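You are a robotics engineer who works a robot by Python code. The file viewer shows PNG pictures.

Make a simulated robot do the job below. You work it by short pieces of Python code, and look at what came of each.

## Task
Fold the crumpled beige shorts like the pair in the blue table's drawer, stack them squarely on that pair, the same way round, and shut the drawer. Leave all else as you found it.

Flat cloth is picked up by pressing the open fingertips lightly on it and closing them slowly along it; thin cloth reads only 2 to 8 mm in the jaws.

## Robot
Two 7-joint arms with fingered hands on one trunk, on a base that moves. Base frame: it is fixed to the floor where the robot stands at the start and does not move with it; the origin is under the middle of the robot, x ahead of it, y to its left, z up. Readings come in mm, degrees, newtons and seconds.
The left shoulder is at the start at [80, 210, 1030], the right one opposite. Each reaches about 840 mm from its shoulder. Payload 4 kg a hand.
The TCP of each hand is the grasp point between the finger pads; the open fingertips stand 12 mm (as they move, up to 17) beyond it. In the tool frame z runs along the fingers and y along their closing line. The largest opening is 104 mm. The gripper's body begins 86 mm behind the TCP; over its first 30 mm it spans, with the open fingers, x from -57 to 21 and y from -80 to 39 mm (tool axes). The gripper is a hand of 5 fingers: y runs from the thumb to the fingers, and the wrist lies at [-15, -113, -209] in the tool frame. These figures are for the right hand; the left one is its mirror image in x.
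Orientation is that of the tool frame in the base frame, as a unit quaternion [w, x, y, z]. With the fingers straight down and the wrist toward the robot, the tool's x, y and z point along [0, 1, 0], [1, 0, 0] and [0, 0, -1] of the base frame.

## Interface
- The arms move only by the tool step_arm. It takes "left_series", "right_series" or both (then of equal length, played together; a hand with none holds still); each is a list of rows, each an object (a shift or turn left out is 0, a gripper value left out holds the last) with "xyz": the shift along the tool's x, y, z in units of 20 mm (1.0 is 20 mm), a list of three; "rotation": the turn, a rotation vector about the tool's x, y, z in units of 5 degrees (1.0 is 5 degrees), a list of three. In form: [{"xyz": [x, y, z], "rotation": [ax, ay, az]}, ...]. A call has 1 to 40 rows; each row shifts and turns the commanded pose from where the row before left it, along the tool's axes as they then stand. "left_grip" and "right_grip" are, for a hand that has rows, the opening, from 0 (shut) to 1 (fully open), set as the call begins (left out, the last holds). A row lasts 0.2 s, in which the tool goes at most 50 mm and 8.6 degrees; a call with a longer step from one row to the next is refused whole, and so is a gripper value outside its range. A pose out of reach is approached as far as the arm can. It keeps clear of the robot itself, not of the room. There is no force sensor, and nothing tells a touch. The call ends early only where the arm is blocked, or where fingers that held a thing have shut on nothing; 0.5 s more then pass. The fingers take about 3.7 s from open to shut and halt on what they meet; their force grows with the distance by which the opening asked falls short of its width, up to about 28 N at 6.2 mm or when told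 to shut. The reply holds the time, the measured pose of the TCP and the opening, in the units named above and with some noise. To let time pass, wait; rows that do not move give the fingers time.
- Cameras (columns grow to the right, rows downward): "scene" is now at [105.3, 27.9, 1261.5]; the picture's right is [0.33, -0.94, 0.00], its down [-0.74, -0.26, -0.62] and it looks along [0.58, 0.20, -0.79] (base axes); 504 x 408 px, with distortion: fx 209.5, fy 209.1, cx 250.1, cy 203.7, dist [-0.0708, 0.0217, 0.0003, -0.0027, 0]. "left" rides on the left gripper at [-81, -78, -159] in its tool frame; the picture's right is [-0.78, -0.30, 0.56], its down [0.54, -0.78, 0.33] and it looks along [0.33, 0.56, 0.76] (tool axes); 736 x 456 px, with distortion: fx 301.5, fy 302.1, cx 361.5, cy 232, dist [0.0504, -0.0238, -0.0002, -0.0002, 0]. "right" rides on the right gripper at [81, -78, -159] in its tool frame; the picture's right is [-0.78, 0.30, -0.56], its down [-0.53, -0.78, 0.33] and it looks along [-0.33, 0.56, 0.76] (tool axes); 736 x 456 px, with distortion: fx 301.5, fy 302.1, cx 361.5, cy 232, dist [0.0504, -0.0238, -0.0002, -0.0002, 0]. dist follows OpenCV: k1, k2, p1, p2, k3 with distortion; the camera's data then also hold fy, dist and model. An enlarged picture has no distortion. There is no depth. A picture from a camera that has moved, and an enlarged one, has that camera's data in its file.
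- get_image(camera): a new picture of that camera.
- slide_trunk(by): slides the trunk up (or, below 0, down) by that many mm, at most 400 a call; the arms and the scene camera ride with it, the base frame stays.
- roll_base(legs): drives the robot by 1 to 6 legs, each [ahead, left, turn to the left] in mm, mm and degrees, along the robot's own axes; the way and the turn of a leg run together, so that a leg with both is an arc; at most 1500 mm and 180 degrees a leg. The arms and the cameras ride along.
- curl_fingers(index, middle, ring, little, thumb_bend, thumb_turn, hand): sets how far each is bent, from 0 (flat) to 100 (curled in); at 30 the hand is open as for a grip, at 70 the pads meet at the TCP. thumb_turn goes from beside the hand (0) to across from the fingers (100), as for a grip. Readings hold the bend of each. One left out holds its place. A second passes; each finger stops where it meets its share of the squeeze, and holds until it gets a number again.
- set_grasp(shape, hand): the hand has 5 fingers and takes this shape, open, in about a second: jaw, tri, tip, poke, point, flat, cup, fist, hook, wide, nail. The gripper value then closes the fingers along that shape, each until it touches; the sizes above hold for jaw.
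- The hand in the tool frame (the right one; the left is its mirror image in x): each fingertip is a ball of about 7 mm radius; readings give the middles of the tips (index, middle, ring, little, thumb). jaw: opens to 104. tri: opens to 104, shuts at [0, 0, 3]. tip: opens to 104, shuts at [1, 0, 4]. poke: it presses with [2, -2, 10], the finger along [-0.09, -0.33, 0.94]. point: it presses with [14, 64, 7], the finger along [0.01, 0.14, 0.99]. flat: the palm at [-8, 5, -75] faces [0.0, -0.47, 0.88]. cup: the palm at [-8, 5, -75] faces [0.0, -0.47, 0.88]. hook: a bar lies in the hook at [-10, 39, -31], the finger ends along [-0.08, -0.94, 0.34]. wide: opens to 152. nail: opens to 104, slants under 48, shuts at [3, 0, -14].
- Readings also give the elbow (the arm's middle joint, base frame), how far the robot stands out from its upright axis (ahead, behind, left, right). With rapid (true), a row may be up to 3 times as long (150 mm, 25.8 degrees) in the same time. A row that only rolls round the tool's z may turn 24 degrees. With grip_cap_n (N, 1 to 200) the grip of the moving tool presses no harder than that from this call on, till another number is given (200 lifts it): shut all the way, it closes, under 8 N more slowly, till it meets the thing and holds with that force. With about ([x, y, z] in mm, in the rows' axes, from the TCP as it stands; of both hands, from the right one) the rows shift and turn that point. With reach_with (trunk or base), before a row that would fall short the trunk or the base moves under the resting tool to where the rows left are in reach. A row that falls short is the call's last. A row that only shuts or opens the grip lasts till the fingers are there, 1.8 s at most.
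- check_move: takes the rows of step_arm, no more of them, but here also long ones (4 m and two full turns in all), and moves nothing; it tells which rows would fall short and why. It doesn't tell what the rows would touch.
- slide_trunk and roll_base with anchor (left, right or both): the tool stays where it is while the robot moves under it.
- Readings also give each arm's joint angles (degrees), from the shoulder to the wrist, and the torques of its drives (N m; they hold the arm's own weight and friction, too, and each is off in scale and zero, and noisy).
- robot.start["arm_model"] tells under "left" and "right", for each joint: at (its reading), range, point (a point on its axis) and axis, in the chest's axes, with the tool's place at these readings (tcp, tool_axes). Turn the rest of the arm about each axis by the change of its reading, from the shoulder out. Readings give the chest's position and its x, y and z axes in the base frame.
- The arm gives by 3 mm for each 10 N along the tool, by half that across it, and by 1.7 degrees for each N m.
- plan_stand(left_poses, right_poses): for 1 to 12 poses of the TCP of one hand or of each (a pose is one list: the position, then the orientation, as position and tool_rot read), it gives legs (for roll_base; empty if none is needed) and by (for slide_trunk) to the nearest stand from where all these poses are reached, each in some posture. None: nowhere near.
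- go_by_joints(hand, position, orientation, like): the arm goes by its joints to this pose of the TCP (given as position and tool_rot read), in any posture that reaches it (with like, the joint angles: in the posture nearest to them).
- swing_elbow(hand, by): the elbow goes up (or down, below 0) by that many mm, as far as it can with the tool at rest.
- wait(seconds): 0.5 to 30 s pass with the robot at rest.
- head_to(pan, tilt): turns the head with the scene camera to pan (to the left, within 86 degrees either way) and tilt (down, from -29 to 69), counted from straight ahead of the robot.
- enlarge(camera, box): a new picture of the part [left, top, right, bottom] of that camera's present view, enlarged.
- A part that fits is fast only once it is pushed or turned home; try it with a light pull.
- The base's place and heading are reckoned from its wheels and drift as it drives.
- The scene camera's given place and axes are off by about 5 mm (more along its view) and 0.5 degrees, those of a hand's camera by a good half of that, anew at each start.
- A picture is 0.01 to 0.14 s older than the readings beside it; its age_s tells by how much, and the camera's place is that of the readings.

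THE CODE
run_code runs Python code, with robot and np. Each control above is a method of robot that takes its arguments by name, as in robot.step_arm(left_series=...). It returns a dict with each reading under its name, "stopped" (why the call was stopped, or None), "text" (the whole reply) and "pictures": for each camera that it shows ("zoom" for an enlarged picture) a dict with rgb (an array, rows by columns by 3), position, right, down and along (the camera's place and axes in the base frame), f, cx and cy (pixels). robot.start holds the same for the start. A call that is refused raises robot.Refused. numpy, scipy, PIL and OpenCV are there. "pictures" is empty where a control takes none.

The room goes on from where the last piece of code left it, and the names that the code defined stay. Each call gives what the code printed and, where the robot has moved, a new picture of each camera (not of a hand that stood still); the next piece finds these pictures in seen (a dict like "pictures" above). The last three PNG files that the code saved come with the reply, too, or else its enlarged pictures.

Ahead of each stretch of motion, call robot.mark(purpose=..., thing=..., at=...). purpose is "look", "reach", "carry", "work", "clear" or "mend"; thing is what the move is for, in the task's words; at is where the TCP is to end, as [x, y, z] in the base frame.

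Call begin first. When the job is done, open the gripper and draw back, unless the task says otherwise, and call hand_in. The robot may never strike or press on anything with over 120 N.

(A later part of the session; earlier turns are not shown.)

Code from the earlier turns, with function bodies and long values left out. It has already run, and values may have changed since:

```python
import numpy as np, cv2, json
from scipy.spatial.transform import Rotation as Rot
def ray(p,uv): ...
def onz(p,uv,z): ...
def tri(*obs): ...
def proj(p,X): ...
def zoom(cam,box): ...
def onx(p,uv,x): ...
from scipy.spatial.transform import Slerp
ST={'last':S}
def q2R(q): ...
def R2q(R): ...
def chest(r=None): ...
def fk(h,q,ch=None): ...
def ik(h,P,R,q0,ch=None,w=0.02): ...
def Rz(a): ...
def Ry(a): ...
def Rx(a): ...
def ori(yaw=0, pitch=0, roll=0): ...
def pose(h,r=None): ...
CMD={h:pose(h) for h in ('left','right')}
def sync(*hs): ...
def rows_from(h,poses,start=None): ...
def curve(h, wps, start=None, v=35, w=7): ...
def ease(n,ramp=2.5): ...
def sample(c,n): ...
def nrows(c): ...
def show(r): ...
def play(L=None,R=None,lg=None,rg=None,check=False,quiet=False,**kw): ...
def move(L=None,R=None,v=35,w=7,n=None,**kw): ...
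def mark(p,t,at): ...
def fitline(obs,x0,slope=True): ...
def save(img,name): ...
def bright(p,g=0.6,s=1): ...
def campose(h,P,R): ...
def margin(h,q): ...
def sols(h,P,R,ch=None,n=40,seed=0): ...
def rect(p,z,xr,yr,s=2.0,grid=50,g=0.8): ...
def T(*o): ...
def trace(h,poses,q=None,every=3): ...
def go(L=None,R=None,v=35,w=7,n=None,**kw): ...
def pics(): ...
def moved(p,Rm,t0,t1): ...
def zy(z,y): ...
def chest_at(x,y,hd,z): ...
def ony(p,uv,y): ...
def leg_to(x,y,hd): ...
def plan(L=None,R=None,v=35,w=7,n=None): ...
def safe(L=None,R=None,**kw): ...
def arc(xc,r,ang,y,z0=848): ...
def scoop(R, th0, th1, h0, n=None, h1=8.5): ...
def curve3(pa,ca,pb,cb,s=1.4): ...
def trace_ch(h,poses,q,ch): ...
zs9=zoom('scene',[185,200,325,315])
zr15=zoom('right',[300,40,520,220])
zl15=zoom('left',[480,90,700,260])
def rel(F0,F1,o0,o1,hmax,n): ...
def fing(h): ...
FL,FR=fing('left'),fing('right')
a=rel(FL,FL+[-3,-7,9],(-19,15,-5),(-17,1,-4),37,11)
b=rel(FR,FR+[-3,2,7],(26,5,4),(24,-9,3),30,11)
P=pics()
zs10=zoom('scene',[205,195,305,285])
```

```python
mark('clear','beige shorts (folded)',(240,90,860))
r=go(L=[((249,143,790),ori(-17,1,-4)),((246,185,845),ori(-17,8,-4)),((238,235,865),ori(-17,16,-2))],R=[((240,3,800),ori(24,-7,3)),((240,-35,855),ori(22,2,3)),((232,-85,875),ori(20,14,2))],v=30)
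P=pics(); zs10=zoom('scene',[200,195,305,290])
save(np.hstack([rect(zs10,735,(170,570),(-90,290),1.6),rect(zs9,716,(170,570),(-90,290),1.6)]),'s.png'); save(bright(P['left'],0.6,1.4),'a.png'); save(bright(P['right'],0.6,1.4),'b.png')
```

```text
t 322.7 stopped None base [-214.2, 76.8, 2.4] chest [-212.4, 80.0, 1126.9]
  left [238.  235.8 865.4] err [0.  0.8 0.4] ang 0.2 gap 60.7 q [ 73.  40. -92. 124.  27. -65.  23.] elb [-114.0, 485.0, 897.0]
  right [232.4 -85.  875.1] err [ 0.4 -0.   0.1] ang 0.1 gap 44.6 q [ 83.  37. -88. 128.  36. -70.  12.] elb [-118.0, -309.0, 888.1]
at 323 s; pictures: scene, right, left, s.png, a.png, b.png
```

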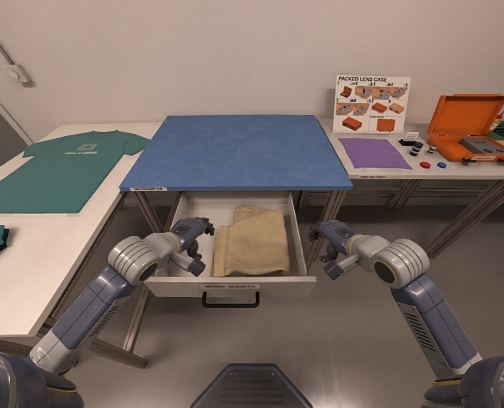

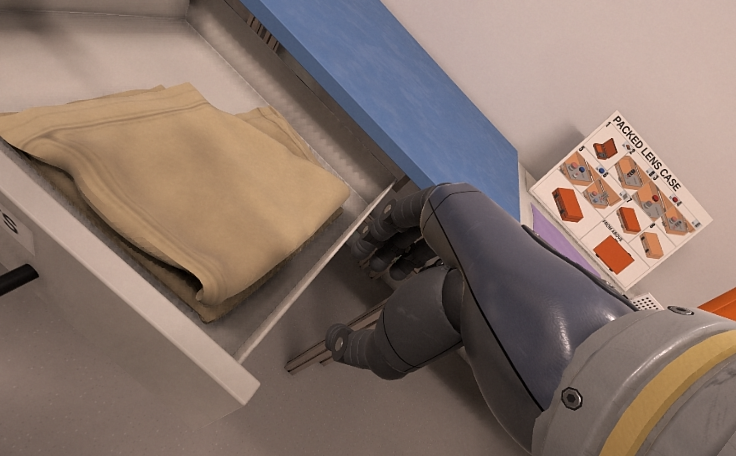

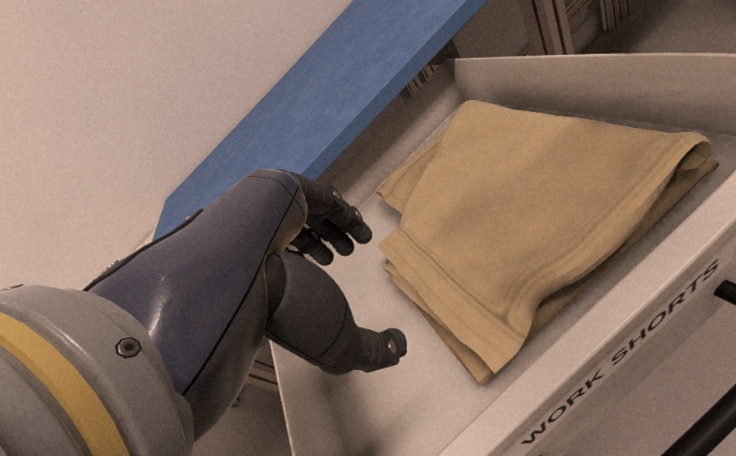

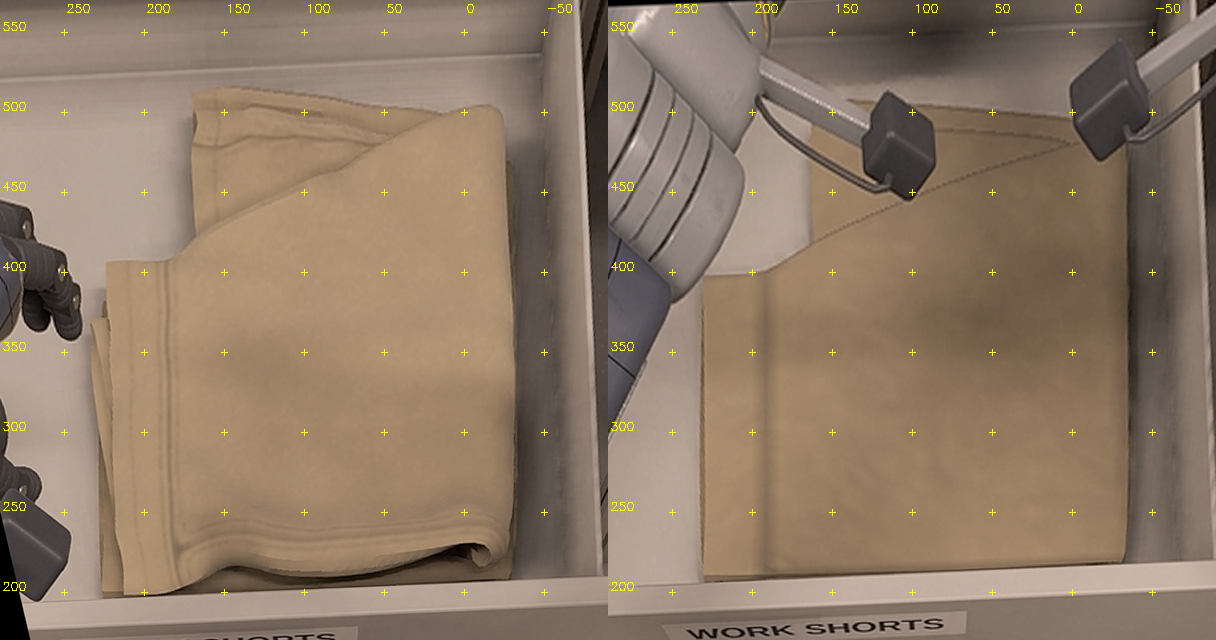

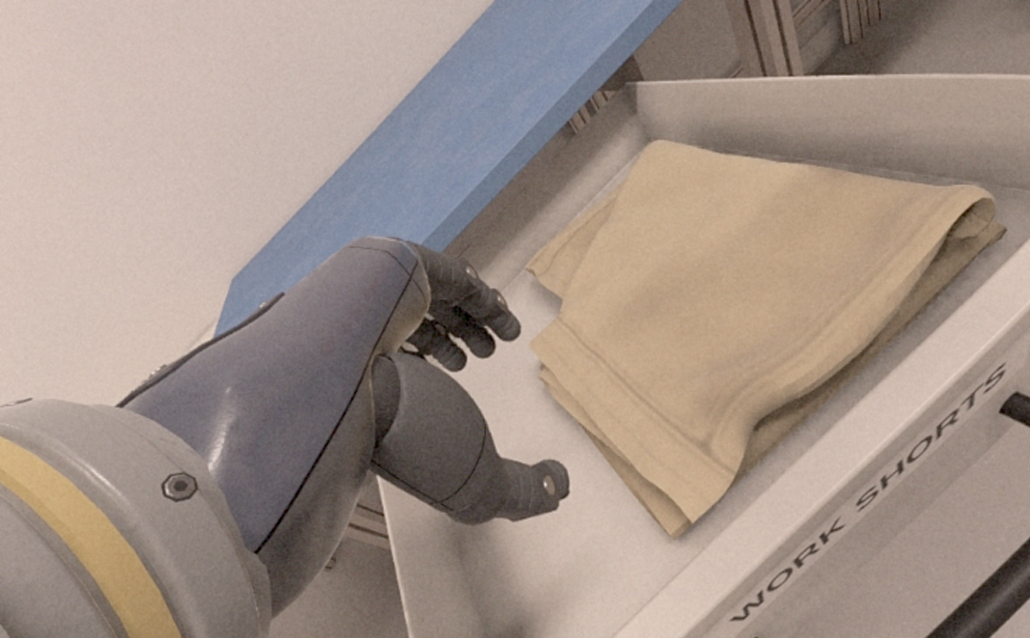

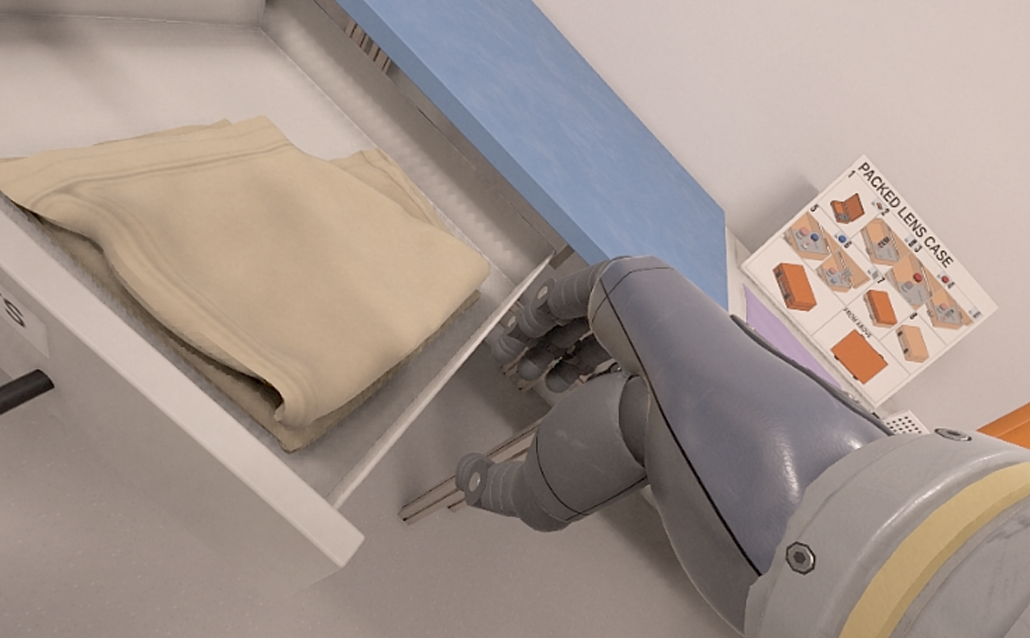

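```python
zl16=zoom('left',[470,200,660,390]); zr17=zoom('right',[0,100,240,330]); zs11=zoom('scene',[208,240,298,290])
save(bright(zl16,0.5,1.4),'a.png'); save(bright(zr17,0.55,1.4),'b.png'); save(bright(zs11,0.6,2),'c.png')
print('waist near',T((P['left'],(692,522),1.4),(zs10,tuple(proj(zs10,np.array([[198,213,735.]]))[0]),1)))
print('waist far',T((P['left'],(530,343),1.4),(P['right'],(264,115),1.4)))
print('fold far',T((P['left'],(655,141),1.4),(P['right'],(488,265),1.4)))
print('pair near right',T((P['left'],(1005,231),1.4),(P['right'],(288,451),1.4)))
print('hem far',T((P['left'],(527,268),1.4),(P['right'],(379,148),1.4)))
```

```text
waist near (array([222.2, 222.1, 686.8]), [1.7, 1.7])
waist far (array([405.6, 224.8, 739.7]), [0.8, 0.8])
fold far (array([492.7, -10.7, 747.8]), [1.9, 1.9])
pair near right (array([222.4, -26. , 712.9]), [0.0, 0.0])
hem far (array([514.7, 173.8, 733. ]), [0.2, 0.2])
at 323 s; pictures: a.png, b.png, c.png
```

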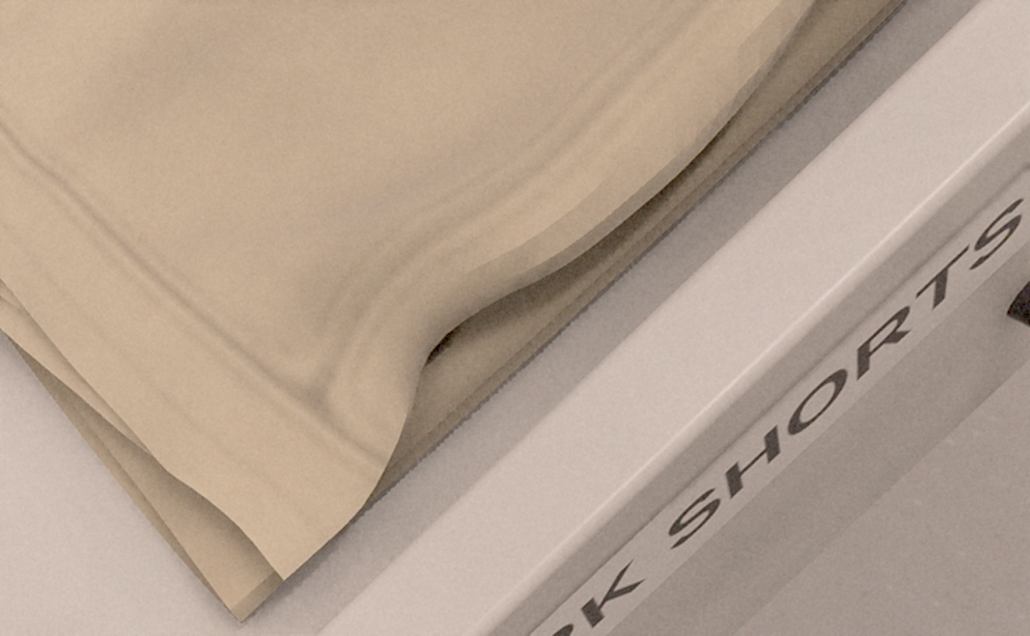

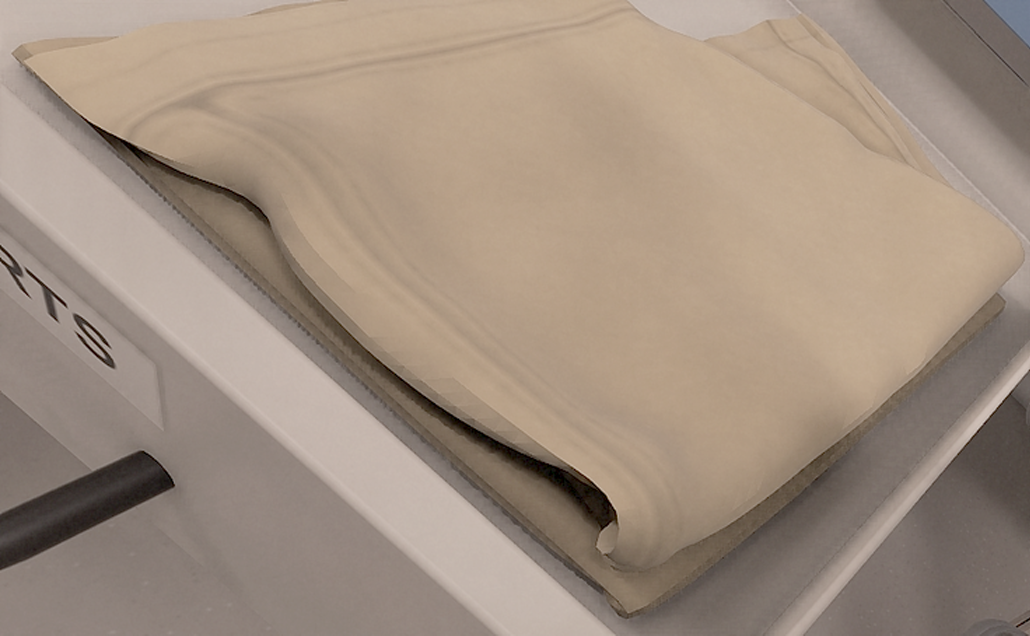

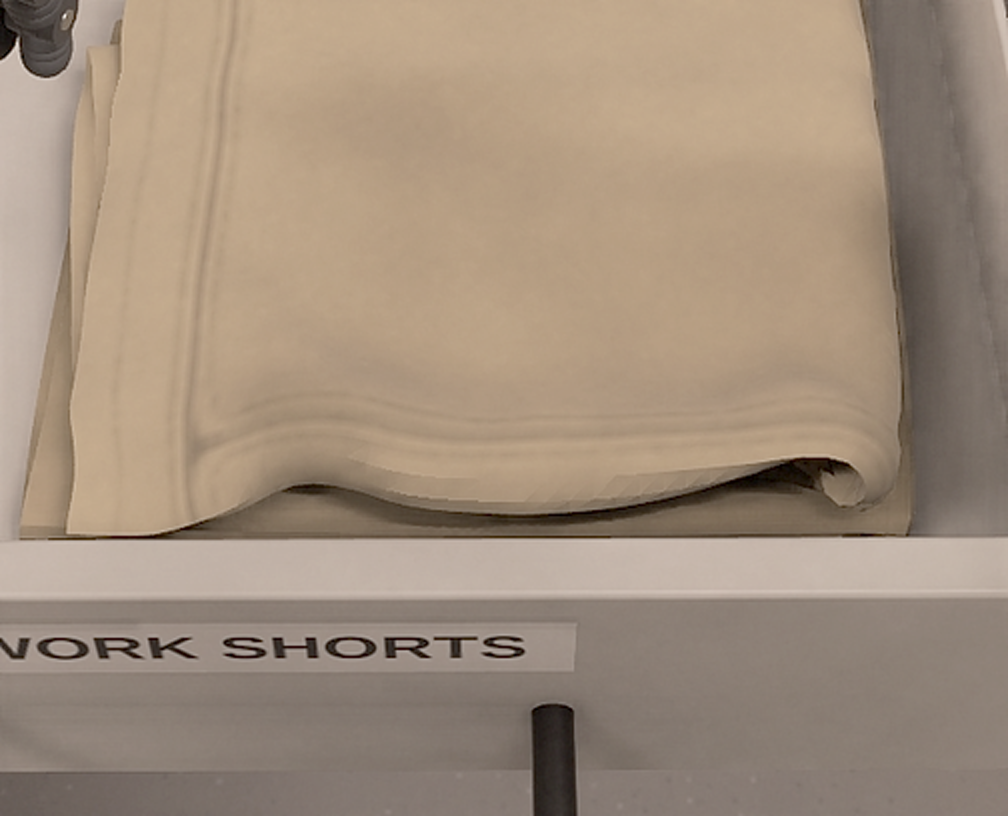

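```python
print('notch',T((zl16,(440,347),1.4),(zr17,(262,208),1.4),(zs11,(310,486),2)))
print('waist corner',T((zl16,(283,580),1.4),(zr17,(24,65),1.4),(zs11,(67,532),2)))
print('pair corner',T((zl16,(240,612),1.4),(zr17,(14,52),1.4)))
print('seam junction',T((zl16,(320,398),1.4),(zr17,(192,101),1.4),(zs11,(205,443),2)))
print('crotch',T((zr17,(600,548),1.4),(zs11,(838,500),2)))
print('arch',T((zr17,(590,478),1.4),(zs11,(820,457),2)))
print('fly seam'); curve3(zs11,[(250,412),(300,400),(350,404),(400,414),(480,418),(600,418),(720,412),(800,398)],zr17,[(200,105),(245,100),(300,140),(345,205),(400,275),(480,340),(560,395),(640,430)],s=1) if False else None
s_=lambda c,s:[(u/s,v/s) for u,v in c]
curve3(zs11,s_([(250,422),(300,412),(350,414),(400,424),(480,429),(600,428)],2),zl16,s_([(325,390),(345,330),(390,275),(440,228),(500,185),(580,120),(680,35)],1.4),s=1)
```

```text
notch (array([226.9, 148.2, 719.3]), [1.9, 2.5, 4.1])
waist corner (array([209.2, 217.8, 718.5]), [2.3, 0.9, 3.1])
pair corner (array([215.1, 233.8, 708.6]), [0.8, 0.8])
seam junction (array([228.7, 179.1, 736.7]), [2.5, 1.2, 3.5])
crotch (array([218.1,  -8.3, 738.4]), [2.1, 2.1])
arch (array([210.1,   1.7, 780.2]), [2.6, 2.6])
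fly seam
   (125.0, 211.0) [252.  167.7 702.6] [0. 0.] [239.9 255.3]
   (150.0, 206.0) [272.2 155.5 672.1] [0. 0.] [247.2 234.7]
   (175.0, 207.0) [303.6 143.7 613.1] [0. 0.] [252.1 228.8]
   (200.0, 212.0) [371.  133.  479.7] [0.1 0.1] [245.5 238.5]
   (240.0, 214.5) [488.  103.5 255.8] [0.1 0.1] [245.9 237.2]
   (300.0, 214.0) [656.4  28.9 -56. ] [0.1 0.1] [260.8 218.1]
at 323 s; pictures: none, as the robot has not moved
```

```python
zs12=zoom('scene',[135,170,335,320]); save(bright(zs12,0.7,2),'s.png')
print('outer top edge',[onz(P['right'],(u[0]/1.4,u[1]/1.4),802) for u in [(0,250),(170,410),(340,566),(362,540)]])
print('outer top edge L',[onz(P['left'],(u[0]/1.4,u[1]/1.4),802) for u in [(690,635),(860,465),(1028,292)]])
print('right post',T((P['left'],(1002,403),1.4),(P['right'],(46,379),1.4)))
ch=chest()
for h,y,yaw,pit in (('left',150,-35,45),('left',150,-45,50),('right',110,40,45),('right',110,50,45),('left',240,-30,50)):
    print(h,y,yaw,pit)
    p0,R0=CMD[h]; R1=ori(yaw,pit); sl=Slerp([0,1],Rot.from_matrix([R0,R1]))
    w=[(p0+(np.array([115,y,800])-p0)*t,sl(t).as_matrix()) for t in (0.2,0.4,0.6,0.8,1)]+[((x,y+(x-140)*0.04,772),R1) for x in (135,200,280,360,440,530)]
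    trace(h,w,every=2)
```

```text
outer top edge [array([163.2, 101.7, 802. ]), array([165.1,   9.7, 802. ]), array([167.8, -87. , 802. ]), array([181. , -87.3, 802. ])]
outer top edge L [array([151.4, 240.4, 802. ]), array([157.5, 152.8, 802. ]), array([164.2,  66.4, 802. ])]
right post (array([160.3,  76.3, 731.8]), [0.5, 0.5])
left 150 -35 45
   [213.4 218.  852. ] [  88.   40. -111.  128.   21.  -50.   23.] e 0.0 elb [-163.  489.  902.] wr [  50.  303. 1003.]
   [164.2 184.  826. ] [ 105.   49. -142.  127.  -14.  -21.   47.] e 0.0 elb [-224.  513.  941.] wr [-12. 299. 937.]
   [115. 150. 800.] [  95.   55. -145.  119.  -87.  -13.  121.] e 49.2 elb [-187.  542.  967.] wr [-11. 309. 894.]
   [200.  152.4 772. ] [  90.   45. -141.  106. -105.  -17.  137.] e 0.0 elb [-165.  514.  927.] wr [ 22. 296. 840.]
   [360.  158.8 772. ] [  52.   53. -113.   80. -104.  -17.  159.] e 0.0 elb [-15. 500. 952.] wr [182. 302. 840.]
   [530.  165.6 772. ] [  22.   65. -109.   48.  -90.  -21.  170.] e 47.9 elb [ 100.  421. 1007.] wr [314. 271. 858.]
left 150 -45 50
   [213.4 218.  852. ] [  90.   42. -111.  127.   25.  -47.   20.] e 0.0 elb [-168.  496.  908.] wr [  51.  311. 1000.]
   [164.2 184.  826. ] [ 105.   51. -139.  124.    3.   -9.   32.] e 0.0 elb [-227.  520.  952.] wr [ -3. 322. 926.]
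   [115. 150. 800.] [ 105.   51. -145.  112.   -3.   20.   30.] e 30.1 elb [-226.  522.  954.] wr [ -6. 340. 859.]
   [200.  152.4 772. ] [  96.   41. -136.   98.   -3.   21.   30.] e 0.0 elb [-187.  495.  911.] wr [ 46. 328. 820.]
   [360.  158.8 772. ] [  53.   45. -102.   71.    5.   25.   40.] e 0.0 elb [-38. 481. 919.] wr [206. 334. 820.]
   [530.  165.6 772. ] [  5.  59. -87.   4.  16.  52.  53.] e 5.6 elb [110. 345. 973.] wr [370. 339. 823.]
right 110 40 45
   [208.6 -46.  860. ] [  97.   36. -110.  131.   27.  -56.   14.] e 0.0 elb [-159. -308.  888.] wr [  55. -140. 1016.]
   [161.8  32.  830. ] [ 102.   44. -145.  129.  -20.  -29.   49.] e 0.1 elb [-173. -343.  922.] wr [ -4. -96. 944.]
   [115. 110. 800.] [  45.   53. -145.  117.  -58.  -63.  105.] e 27.2 elb [  49. -308.  961.] wr [-33. -29. 885.]
   [200.  112.4 772. ] [  51.   52. -139.  104.  -69.  -47.  118.] e 0.0 elb [  26. -323.  955.] wr [ 35. -46. 840.]
   [360.  118.8 772. ] [  34.   60. -119.   78.  -71.  -31.  140.] e 0.0 elb [  89. -282.  983.] wr [195. -39. 840.]
   [530.  125.6 772. ] [  11.   63. -104.   41.  -90.  -20.  170.] e 34.7 elb [ 138. -190.  996.] wr [334. -11. 854.]
right 110 50 45
   [208.6 -46.  860. ] [  97.   37. -109.  130.   31.  -55.   11.] e 0.0 elb [-159. -311.  890.] wr [  59. -146. 1016.]
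   [161.8  32.  830. ] [ 105.   44. -141.  128.    7.  -22.   24.] e 0.0 elb [-187. -339.  921.] wr [  11. -113.  944.]
   [115. 110. 800.] [  67.   53. -145.  116.  -74.  -31.  111.] e 19.2 elb [ -31. -358.  957.] wr [ -1. -69. 878.]
   [200.  112.4 772. ] [  63.   49. -134.  101.  -89.  -24.  130.] e 0.0 elb [ -22. -341.  941.] wr [ 65. -72. 840.]
   [360.  118.8 772. ] [  34.   63. -120.   73.  -98.  -27.  169.] e 0.0 elb [  98. -285. 1001.] wr [225. -66. 840.]
   [530.  125.6 772. ] [  14.   66. -109.   47.  -90.  -20.  170.] e 72.7 elb [ 142. -203. 1012.] wr [326. -16. 865.]
left 240 -30 50
   [213.4 236.  852. ] [  93.   42. -112.  128.   23.  -47.   22.] e 0.0 elb [-180.  497.  911.] wr [  46.  319. 1000.]
   [164.2 238.  826. ] [ 105.   62. -142.  125.  -56.  -15.   96.] e 0.1 elb [-235.  547.  999.] wr [-23. 346. 926.]
   [115. 240. 800.] [ 105.   64. -145.  116. -133.  -21.  170.] e 55.2 elb [-236.  553. 1013.] wr [-25. 381. 884.]
   [200.  242.4 772. ] [  99.   54. -144.  101. -134.  -29.  170.] e 0.0 elb [-203.  535.  963.] wr [  6. 372. 820.]
   [360.  248.8 772. ] [  51.   69. -135.   77.  -92.  -45.  170.] e 0.3 elb [  17.  528. 1034.] wr [165. 378. 820.]
   [530.  255.6 772. ] [  31.   64. -113.   51.  -90.  -28.  170.] e 58.9 elb [  76.  458. 1006.] wr [296. 334. 843.]
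at 323 s; pictures: s.png
```

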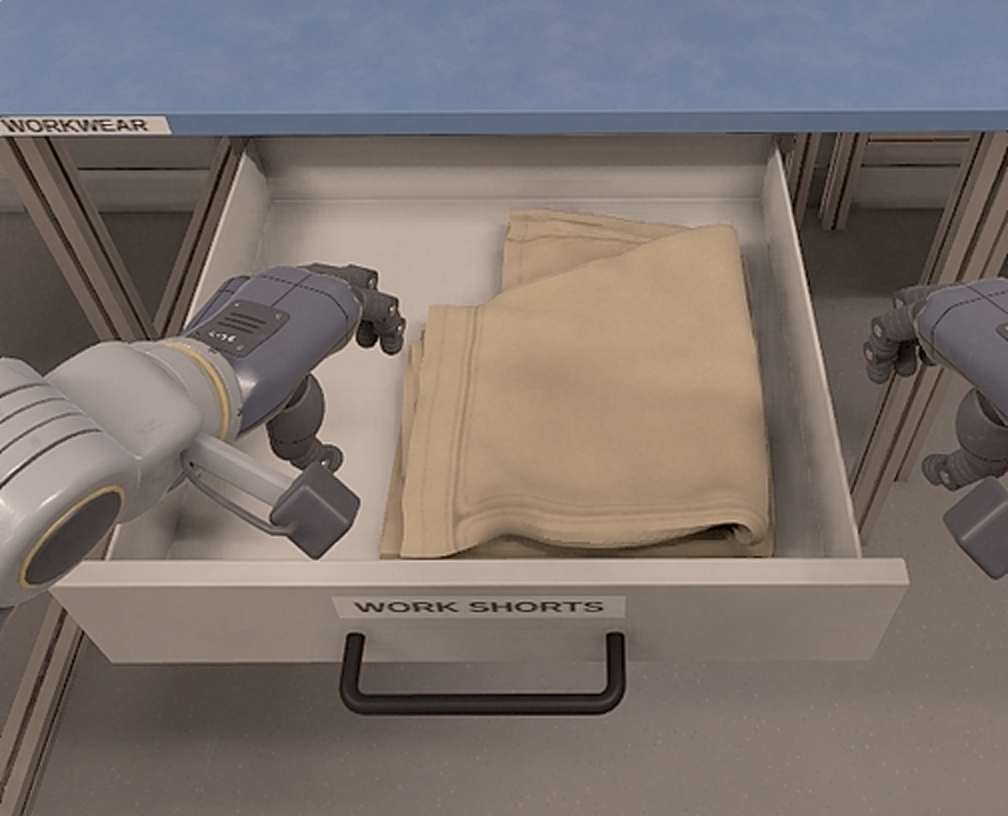

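```python
for back in (150,190):
    d=np.array([-back*np.cos(np.radians(2.4)),-back*np.sin(np.radians(2.4)),0]); c,C=chest(); ch=(c+d,C); print('back',back)
    p0,R0=CMD['left']; p0=p0+d; R1=ori(-5,58); sl=Slerp([0,1],Rot.from_matrix([R0,R1]))
    w=[(p0+(np.array([120,175,772])-p0)*t,sl(t).as_matrix()) for t in (0.2,0.4,0.6,0.8,1)]+[((x,175+(x-140)*0.04,770),R1) for x in (145,220,300)]
    trace_ch('left',w,ST['last']['left_joint angles'],ch)
```

```text
back 150
   left [ 94.5 218.  846.4] [  85.   34. -109.  123.   10.  -51.   26.] e 0.0 elb [-304.  458.  882.] wr [-84. 284. 990.]
   left [100.9 207.2 827.8] [  99.   29. -126.  119.  -10.  -37.   36.] e 0.0 elb [-338.  436.  872.] wr [-99. 268. 942.]
   left [107.3 196.5 809.2] [ 105.   28. -139.  113.  -45.  -28.   65.] e 0.0 elb [-351.  429.  870.] wr [-110.  250.  892.]
   left [113.6 185.7 790.6] [ 100.   28. -143.  103.  -81.  -34.  101.] e 0.0 elb [-337.  432.  869.] wr [-115.  231.  840.]
   left [120. 175. 772.] [  92.   25. -142.   91. -100.  -46.  121.] e 0.0 elb [-314.  423.  861.] wr [-115.  211.  787.]
   left [145.  175.2 770. ] [  89.   21. -134.   88. -103.  -41.  122.] e 0.0 elb [-309.  405.  853.] wr [-90. 211. 785.]
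   left [220.  178.2 770. ] [  54.   24. -101.   77.  -96.  -39.  125.] e 0.0 elb [-240.  401.  855.] wr [-15. 214. 785.]
   left [300.  181.4 770. ] [ 30.  36. -87.  60. -88. -41. 133.] e 0.0 elb [-155.  396.  884.] wr [ 65. 217. 785.]
back 190
   left [ 62.5 216.6 846.4] [  83.   33. -106.  122.   11.  -51.   25.] e 0.0 elb [-338.  453.  879.] wr [-116.  283.  990.]
   left [ 76.9 206.2 827.8] [  94.   27. -120.  117.   -7.  -37.   32.] e 0.0 elb [-366.  426.  865.] wr [-123.  267.  942.]
   left [ 91.3 195.8 809.2] [ 105.   22. -133.  109.  -35.  -24.   52.] e 0.0 elb [-384.  400.  855.] wr [-126.  249.  892.]
   left [105.6 185.4 790.6] [ 101.   21. -136.   99.  -80.  -25.   96.] e 0.0 elb [-374.  397.  852.] wr [-123.  231.  840.]
   left [120. 175. 772.] [  87.   19. -129.   86. -105.  -38.  123.] e 0.0 elb [-346.  394.  848.] wr [-115.  211.  787.]
   left [145.  175.2 770. ] [  80.   15. -117.   82. -110.  -33.  126.] e 0.0 elb [-338.  373.  840.] wr [-90. 211. 785.]
   left [220.  178.2 770. ] [ 41.  28. -89.  69. -94. -39. 128.] e 0.0 elb [-243.  394.  862.] wr [-15. 214. 785.]
   left [300.  181.4 770. ] [ 21.  41. -81.  49. -90. -40. 140.] e 0.0 elb [-163.  378.  898.] wr [ 65. 217. 785.]
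at 323 s; pictures: none, as the robot has not moved
```

```python
print('bar',[onz(zs12,(u/2,v/2),732) for u,v in [(370,704),(480,704),(595,703)]])
print('panel top outer',[onz(zs12,(u/2,v/2),802) for u,v in [(50,588),(480,586),(907,584)]])
print('table edge',[onz(zs12,(u/2,v/2),840) for u,v in [(200,116),(500,113),(900,109)]])
for back,yaw,pit in ((200,-8,25),(230,-8,25),(230,-5,20)):
    d=np.array([-back*np.cos(np.radians(2.4)),-back*np.sin(np.radians(2.4)),0]); c,C=chest(); ch=(c+d,C); print('back',back,yaw,pit)
    p0,R0=CMD['left']; p0=p0+d; R1=ori(yaw,pit); sl=Slerp([0,1],Rot.from_matrix([R0,R1]))
    w=[(p0+(np.array([50,145,699])-p0)*t,sl(t).as_matrix()) for t in (0.25,0.5,0.75,1)]+[((x,145+(x-50)*0.04,699),R1) for x in (100,160,220,280)]
    trace_ch('left',w,ST['last']['left_joint angles'],ch)
```

```text
bar [array([108.9, 215.9, 732. ]), array([111.5, 151.2, 732. ]), array([114.9,  83.7, 732. ])]
panel top outer [array([140.3, 394. , 802. ]), array([151.4, 150.8, 802. ]), array([162.6, -91.4, 802. ])]
table edge [array([505.2, 409.5, 840. ]), array([518.6, 172.4, 840. ]), array([ 536.6, -146. ,  840. ])]
back 200 -8 25
   left [ 41.1 206.2 823.5] [  79.   33. -105.  121.   12.  -57.   27.] e 0.0 elb [-335.  451.  878.] wr [-121.  270.  986.]
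   left [ 44.1 185.8 782. ] [  84.   27. -117.  115.   -3.  -49.   34.] e 0.0 elb [-351.  430.  865.] wr [-127.  242.  938.]
   left [ 47.  165.4 740.5] [  88.   22. -127.  107.  -20.  -43.   45.] e 0.0 elb [-359.  409.  855.] wr [-133.  215.  890.]
   left [ 50. 145. 699.] [  91.   18. -133.   98.  -37.  -39.   59.] e 0.0 elb [-362.  386.  846.] wr [-137.  186.  841.]
   left [100. 147. 699.] [  94.    3. -120.   90.  -25.  -30.   32.] e 0.0 elb [-363.  309.  829.] wr [-87. 188. 841.]
   left [160.  149.4 699. ] [ 105.  -23. -101.   79.    0.  -25.  -26.] e 0.1 elb [-327.  168.  850.] wr [-27. 191. 841.]
   left [220.  151.8 699. ] [105. -35. -90.  76.   8. -20. -49.] e 49.1 elb [-311.  115.  880.] wr [-19. 175. 838.]
   left [280.  154.2 699. ] [105. -36. -90.  75.   7. -15. -50.] e 103.7 elb [-309.  107.  886.] wr [-17. 162. 838.]
back 230 -8 25
   left [ 18.7 205.3 823.5] [  77.   32. -102.  119.   13.  -57.   26.] e 0.0 elb [-360.  447.  877.] wr [-144.  269.  986.]
   left [ 29.1 185.2 782. ] [  80.   26. -111.  112.   -1.  -49.   31.] e 0.0 elb [-372.  420.  860.] wr [-142.  242.  938.]
   left [ 39.6 165.1 740.5] [  82.   19. -117.  104.  -15.  -42.   39.] e 0.0 elb [-380.  390.  847.] wr [-140.  214.  890.]
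   left [ 50. 145. 699.] [  85.   12. -121.   93.  -31.  -35.   49.] e 0.0 elb [-386.  356.  836.] wr [-137.  186.  841.]
   left [100. 147. 699.] [ 105.   -7. -119.   85.  -15.  -27.   10.] e 0.0 elb [-381.  252.  828.] wr [-87. 188. 841.]
   left [160.  149.4 699. ] [105. -33. -90.  77.   8. -23. -48.] e 22.3 elb [-342.  118.  877.] wr [-51. 182. 839.]
   left [220.  151.8 699. ] [105. -35. -90.  76.   7. -17. -49.] e 76.3 elb [-340.  110.  883.] wr [-48. 167. 838.]
   left [280.  154.2 699. ] [105. -37. -90.  74.   7. -13. -50.] e 131.3 elb [-338.  103.  888.] wr [-45. 155. 839.]
back 230 -5 20
   left [ 18.7 205.3 823.5] [  74.   32. -100.  119.   13.  -59.   26.] e 0.0 elb [-353.  445.  876.] wr [-141.  266.  990.]
   left [ 29.1 185.2 782. ] [  75.   25. -106.  112.   -0.  -54.   32.] e 0.0 elb [-362.  415.  858.] wr [-137.  236.  946.]
   left [ 39.6 165.1 740.5] [  75.   18. -109.  104.  -13.  -49.   37.] e 0.0 elb [-369.  382.  844.] wr [-132.  206.  901.]
   left [ 50. 145. 699.] [  74.    9. -108.   94.  -26.  -43.   43.] e 0.0 elb [-378.  338.  832.] wr [-126.  175.  857.]
   left [100. 147. 699.] [ 105.  -13. -116.   85.  -18.  -34.    8.] e 0.0 elb [-373.  222.  833.] wr [-76. 177. 857.]
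   left [160.  149.4 699. ] [105. -37. -90.  78.  -9. -25. -34.] e 27.9 elb [-338.  105.  886.] wr [-47. 170. 854.]
   left [220.  151.8 699. ] [105. -38. -90.  76. -11. -19. -33.] e 81.4 elb [-336.   99.  891.] wr [-44. 156. 851.]
   left [280.  154.2 699. ] [105. -40. -90.  75. -14. -15. -31.] e 136.0 elb [-335.   94.  896.] wr [-42. 145. 851.]
at 323 s; pictures: none, as the robot has not moved
```

```python
mark('reach','drawer of the blue table',(123,231,865))
r=robot.roll_base(legs=[[-115,0,0]]); ST['last']=r; show(r); sync()
P=pics(); zs12=zoom('scene',[150,160,330,300])
save(bright(zs12,0.7,2),'s.png'); save(bright(P['left'],0.6,1.4),'a.png'); save(bright(P['right'],0.6,1.4),'b.png')
def tipat(F,R_): return (np.array(F,float)-38.3*R_[:,1]-3.5*R_[:,2],R_)
way=[tipat((132,262,835),ori(-8,11)),tipat((128,275,785),ori(-2,9)),tipat((160,278,775),ori(0,11)),tipat((300,283,773),ori(0,28)),tipat((420,288,771),ori(0,39)),tipat((505,292,770),ori(0,42))]
a,_=plan(way,None,v=25); print(len(a)); play(L=a+[tipat((528,293,770),ori(0,42))],check=True)
```

```text
t 324.5 stopped None base [-328.6, 77.7, 2.4] chest [-325.6, 75.1, 1126.9]
  left [125.4 230.1 864.6] err [-112.6   -4.9   -0.4] ang 0.3 gap 60.7 q [ 73.  40. -92. 124.  27. -65.  23.] elb [-227.0, 479.0, 897.0]
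  right [118.7 -90.5 874.9] err [-113.3   -5.5   -0.1] ang 0.2 gap 44.6 q [ 83.  37. -88. 128.  36. -70.  12.] elb [-232.0, -314.0, 888.0]
23
left hand would fall short: row 24 (row 24: joint 4 at its end (1 is at the shoulder); short by 8.0 mm and 0.0 degrees; the last pose is in reach with the trunk moved by -150.0 mm; with reach_with the robot looks for a place from which the rows are in reach)
left fingertips at the last pose, as now bent (base frame): [[527.0, 287.0, 770.0], [527.0, 304.0, 770.0], [525.0, 320.0, 773.0], [519.0, 336.0, 784.0], [471.0, 293.0, 720.0]]
at 325 s; pictures: scene, right, left, s.png, a.png, b.png
```

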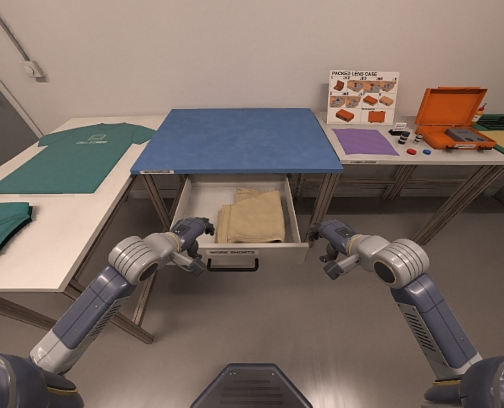

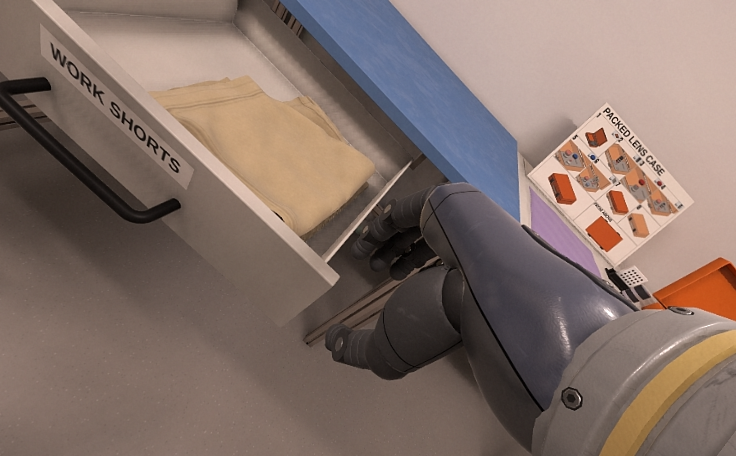

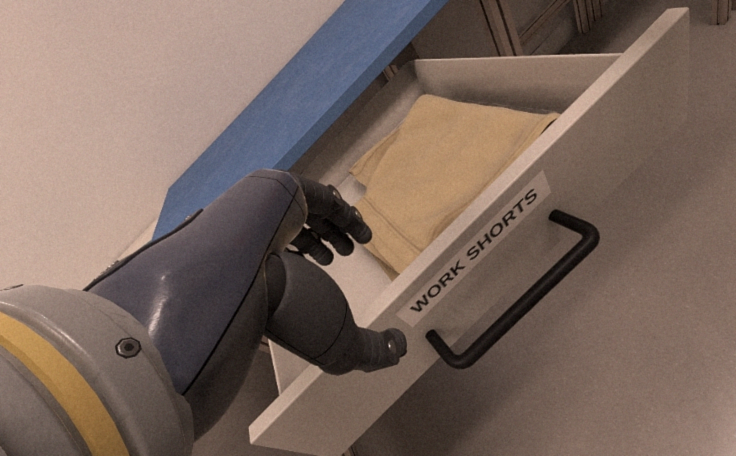

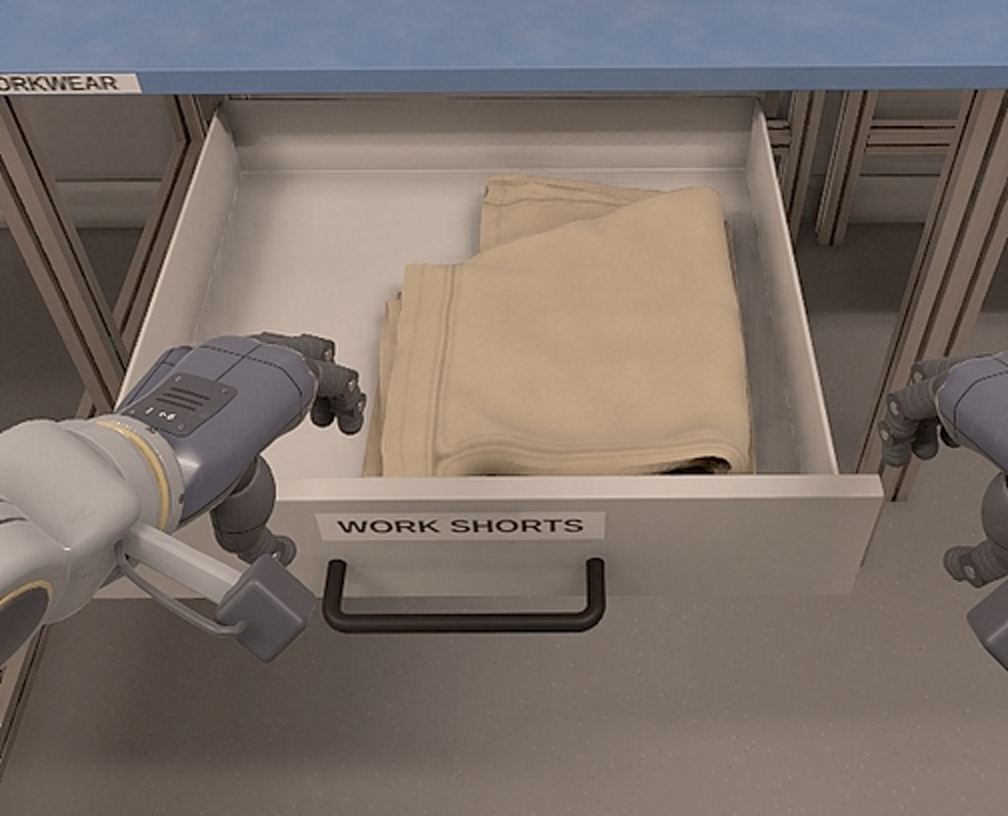

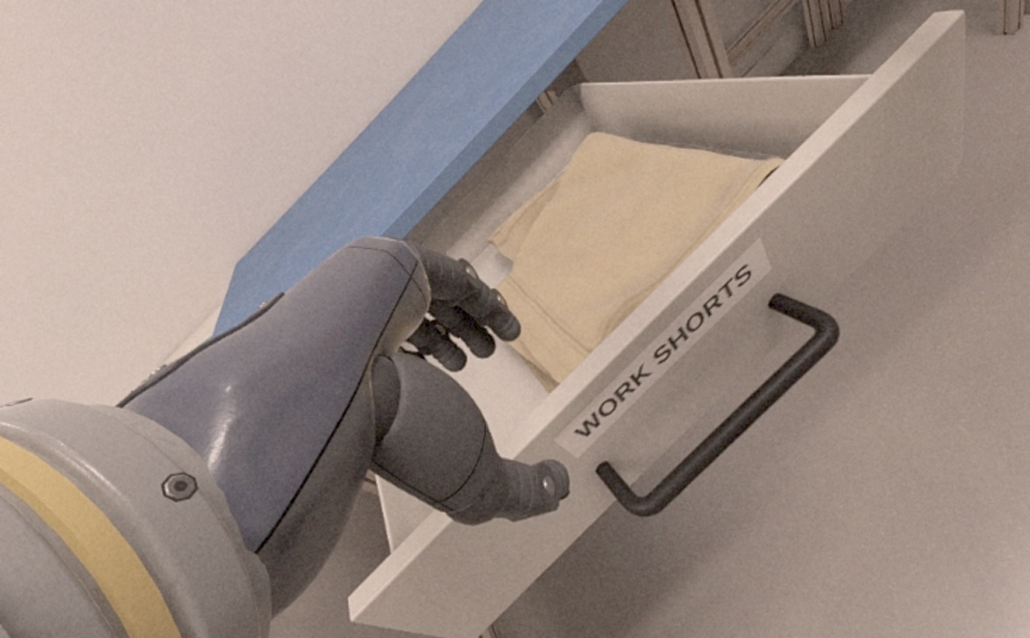

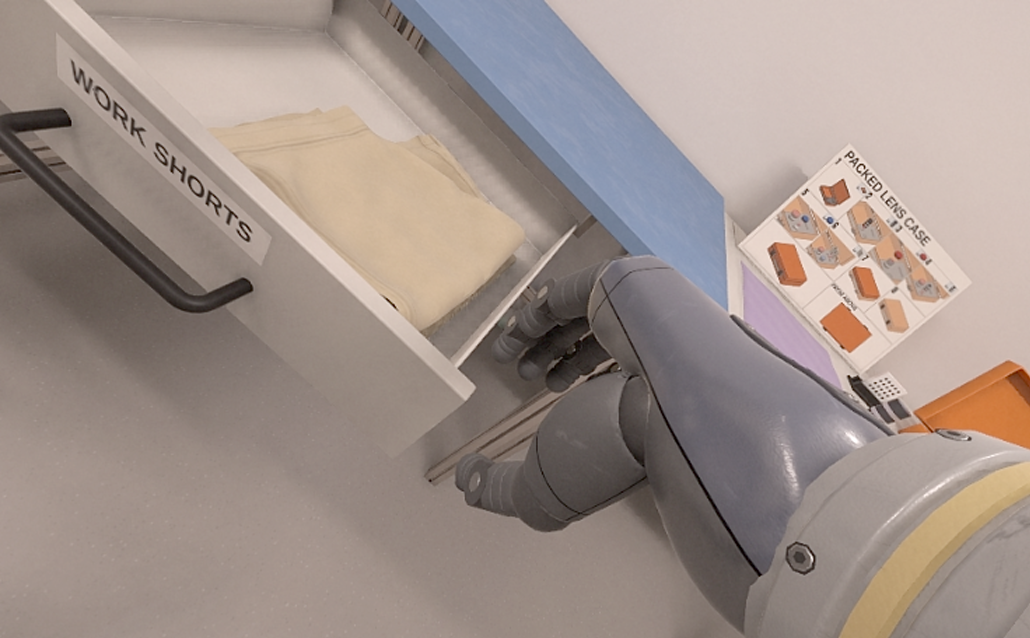

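```python
pl=T((P['left'],(605,468),1.4),(P['right'],(67,117),1.4)); pr=T((P['left'],(775,301),1.4),(P['right'],(248,285),1.4)); cl=onz(P['left'],(357/1.4,622/1.4),802)
print(pl,pr,cl)
assert pl[0][0]>149 and cl[0]>142
way=[tipat((130,262,838),ori(-8,11)),tipat((126,275,787),ori(-2,9)),tipat((158,278,775),ori(0,11)),tipat((300,283,773),ori(1,28)),tipat((445,289,771),ori(1,41))]
a,_=plan(way[:2],None,v=25)
c0=CMD['left']; CMD['left']=way[1]; a2,_=plan(way[2:],None,v=20); CMD['left']=c0
mark('reach','drawer of the blue table',way[1][0])
r=safe(L=a,quiet=True); print(r['left_joint angles'],r['left_elbow'])
mark('work','drawer of the blue table (push shut)',way[-1][0])
r=safe(L=a2); print(r['left_fingertips'],r['left_bend'])
P=pics(); zs12=zoom('scene',[150,140,330,280])
save(bright(zs12,0.7,2),'s.png'); save(bright(P['left'],0.6,1.4),'a.png'); save(bright(P['right'],0.6,1.4),'b.png')
```

```text
(array([152. , 233.3, 734. ]), [0.7, 0.7]) (array([159.9,  75. , 733.4]), [0.2, 0.2]) [144.  397.1 802. ]
[92.3, 36.9, -116.2, 123.2, 7.5, -63.8, 36.5] [-288.0, 473.0, 892.0]
t 330.3 stopped None base [-328.5, 77.7, 2.4] chest [-325.4, 74.8, 1126.7]
  left [413.2 287.8 749.4] err [-0.6 -0.7  0.9] ang 0.3 gap 61.0 q [ 16.  36. -36.  48. -66.  -9.  88.] elb [-105.0, 350.0, 874.0]
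  right [118.4 -90.8 875.2] err [-0.3 -0.3  0.3] ang 0.2 gap 44.6 q [ 83.  37. -88. 128.  36. -70.  12.] elb [-232.0, -314.0, 888.0]
[[-6.0, 37.8, 4.1], [10.9, 38.3, 4.0], [27.4, 36.7, -0.2], [42.9, 39.8, -11.8], [0.1, -38.7, 3.1]] [47.0, 46.0, 47.0, 47.0, 47.0, 100.0]
at 330 s; pictures: scene, left, s.png, a.png, b.png
```

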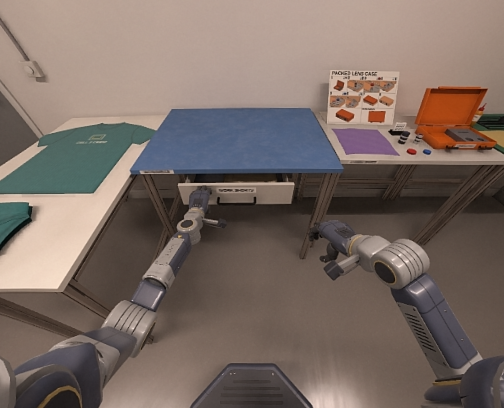

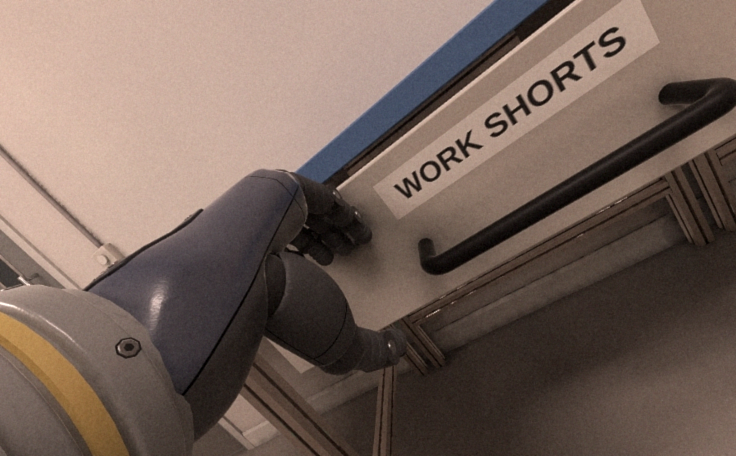

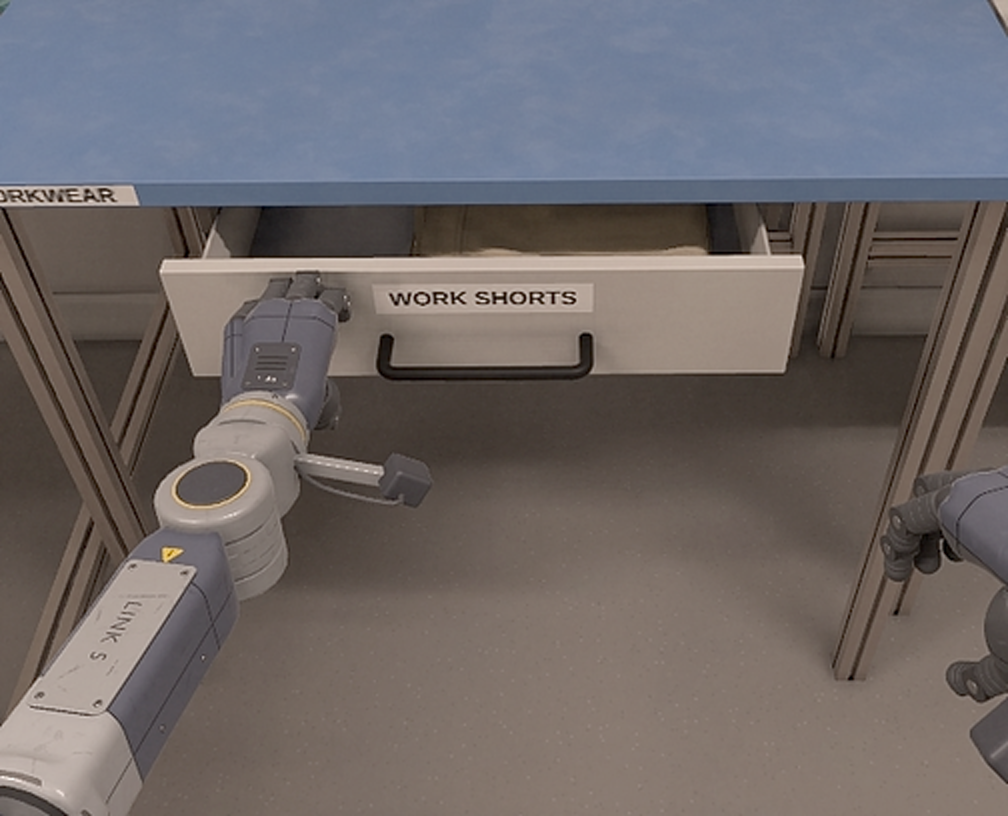

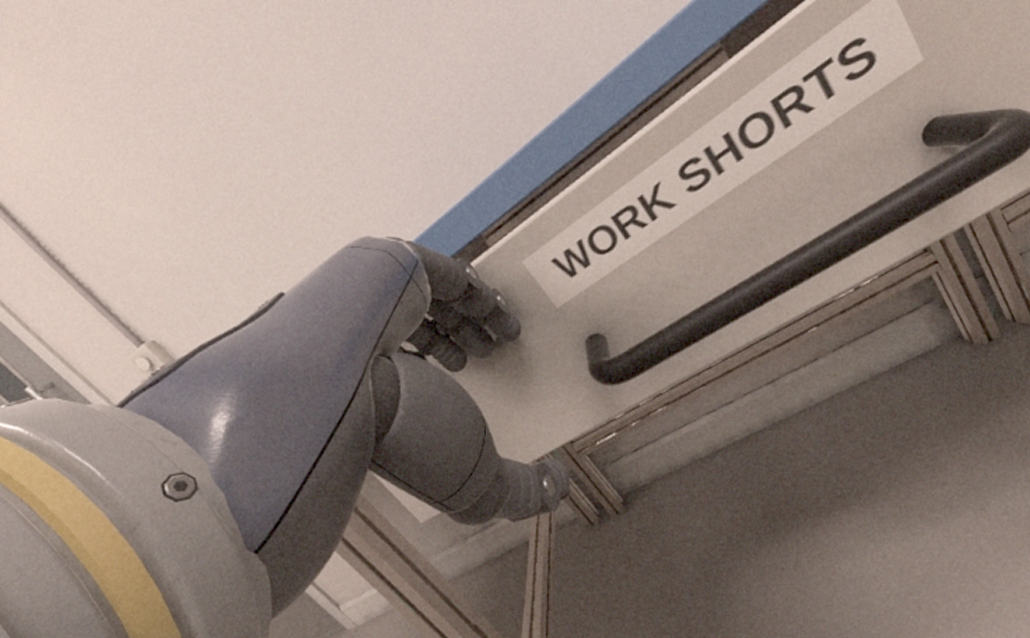

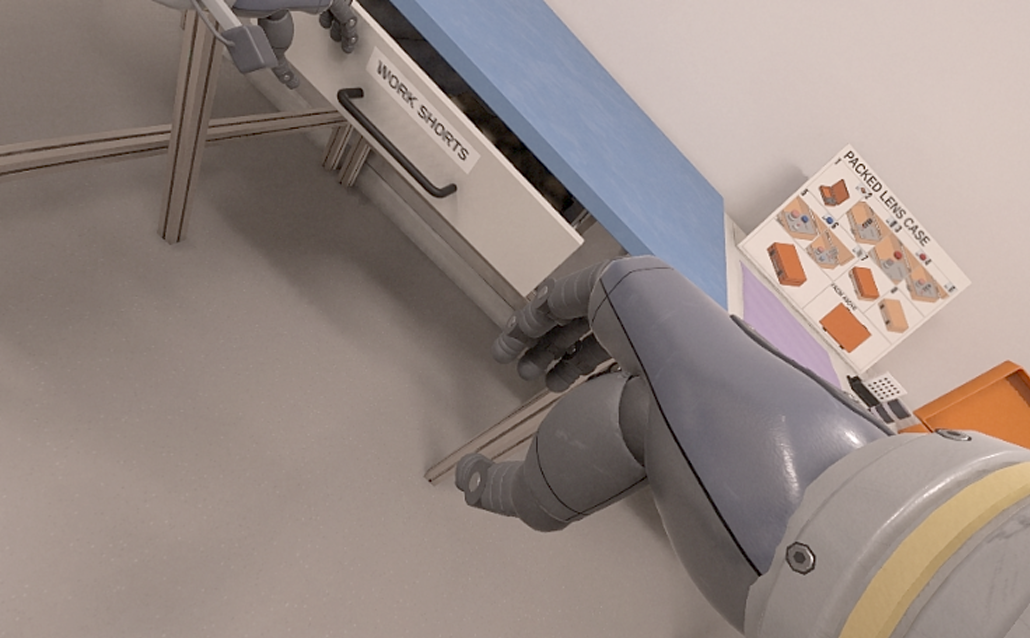

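```python
pl=T((P['left'],(597,342),1.4),(P['right'],(361,93),1.4)); pr=T((P['left'],(931,133),1.4),(P['right'],(452,188),1.4)); print(pl,pr)
print('table lower edge',[onz(P['right'],(u[0]/1.4,u[1]/1.4),818) for u in [(392,0),(500,118),(620,243)]])
mark('work','drawer of the blue table (push shut)',(473,291,749))
r=robot.roll_base(legs=[[60,0,0]]); ST['last']=r; show(r); sync(); print(r['left_fingertips'])
P=pics(); zr18=zoom('right',[200,0,480,200]); zl18=zoom('left',[290,0,736,300])
save(bright(zl18,0.6,1.4),'a.png'); save(bright(zr18,0.6,1.4),'b.png')
```

```text
(array([454.1, 248. , 735.1]), [1.5, 1.5]) (array([463.4,  92.4, 733.1]), [3.2, 3.2])
table lower edge [array([514.3, 296.8, 818. ]), array([513.7, 108.2, 818. ]), array([ 524. , -108.2,  818. ])]
t 333.4 stopped None base [-266.0, 76.3, 2.1] chest [-265.4, 77.2, 1126.7]
  left [473.3 290.2 748.9] err [59.5  1.7  0.4] ang 0.2 gap 61.0 q [ 16.  36. -36.  48. -66. -10.  88.] elb [-46.0, 352.0, 874.0]
  right [178.2 -88.6 875. ] err [59.5  1.9  0.1] ang 0.0 gap 44.6 q [ 83.  37. -88. 128.  36. -70.  12.] elb [-172.0, -311.0, 888.0]
[[-6.0, 37.8, 4.1], [10.9, 38.3, 4.0], [27.4, 36.7, -0.2], [42.9, 39.8, -11.8], [0.1, -38.7, 3.1]]
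at 333 s; pictures: scene, right, left, a.png, b.png
```

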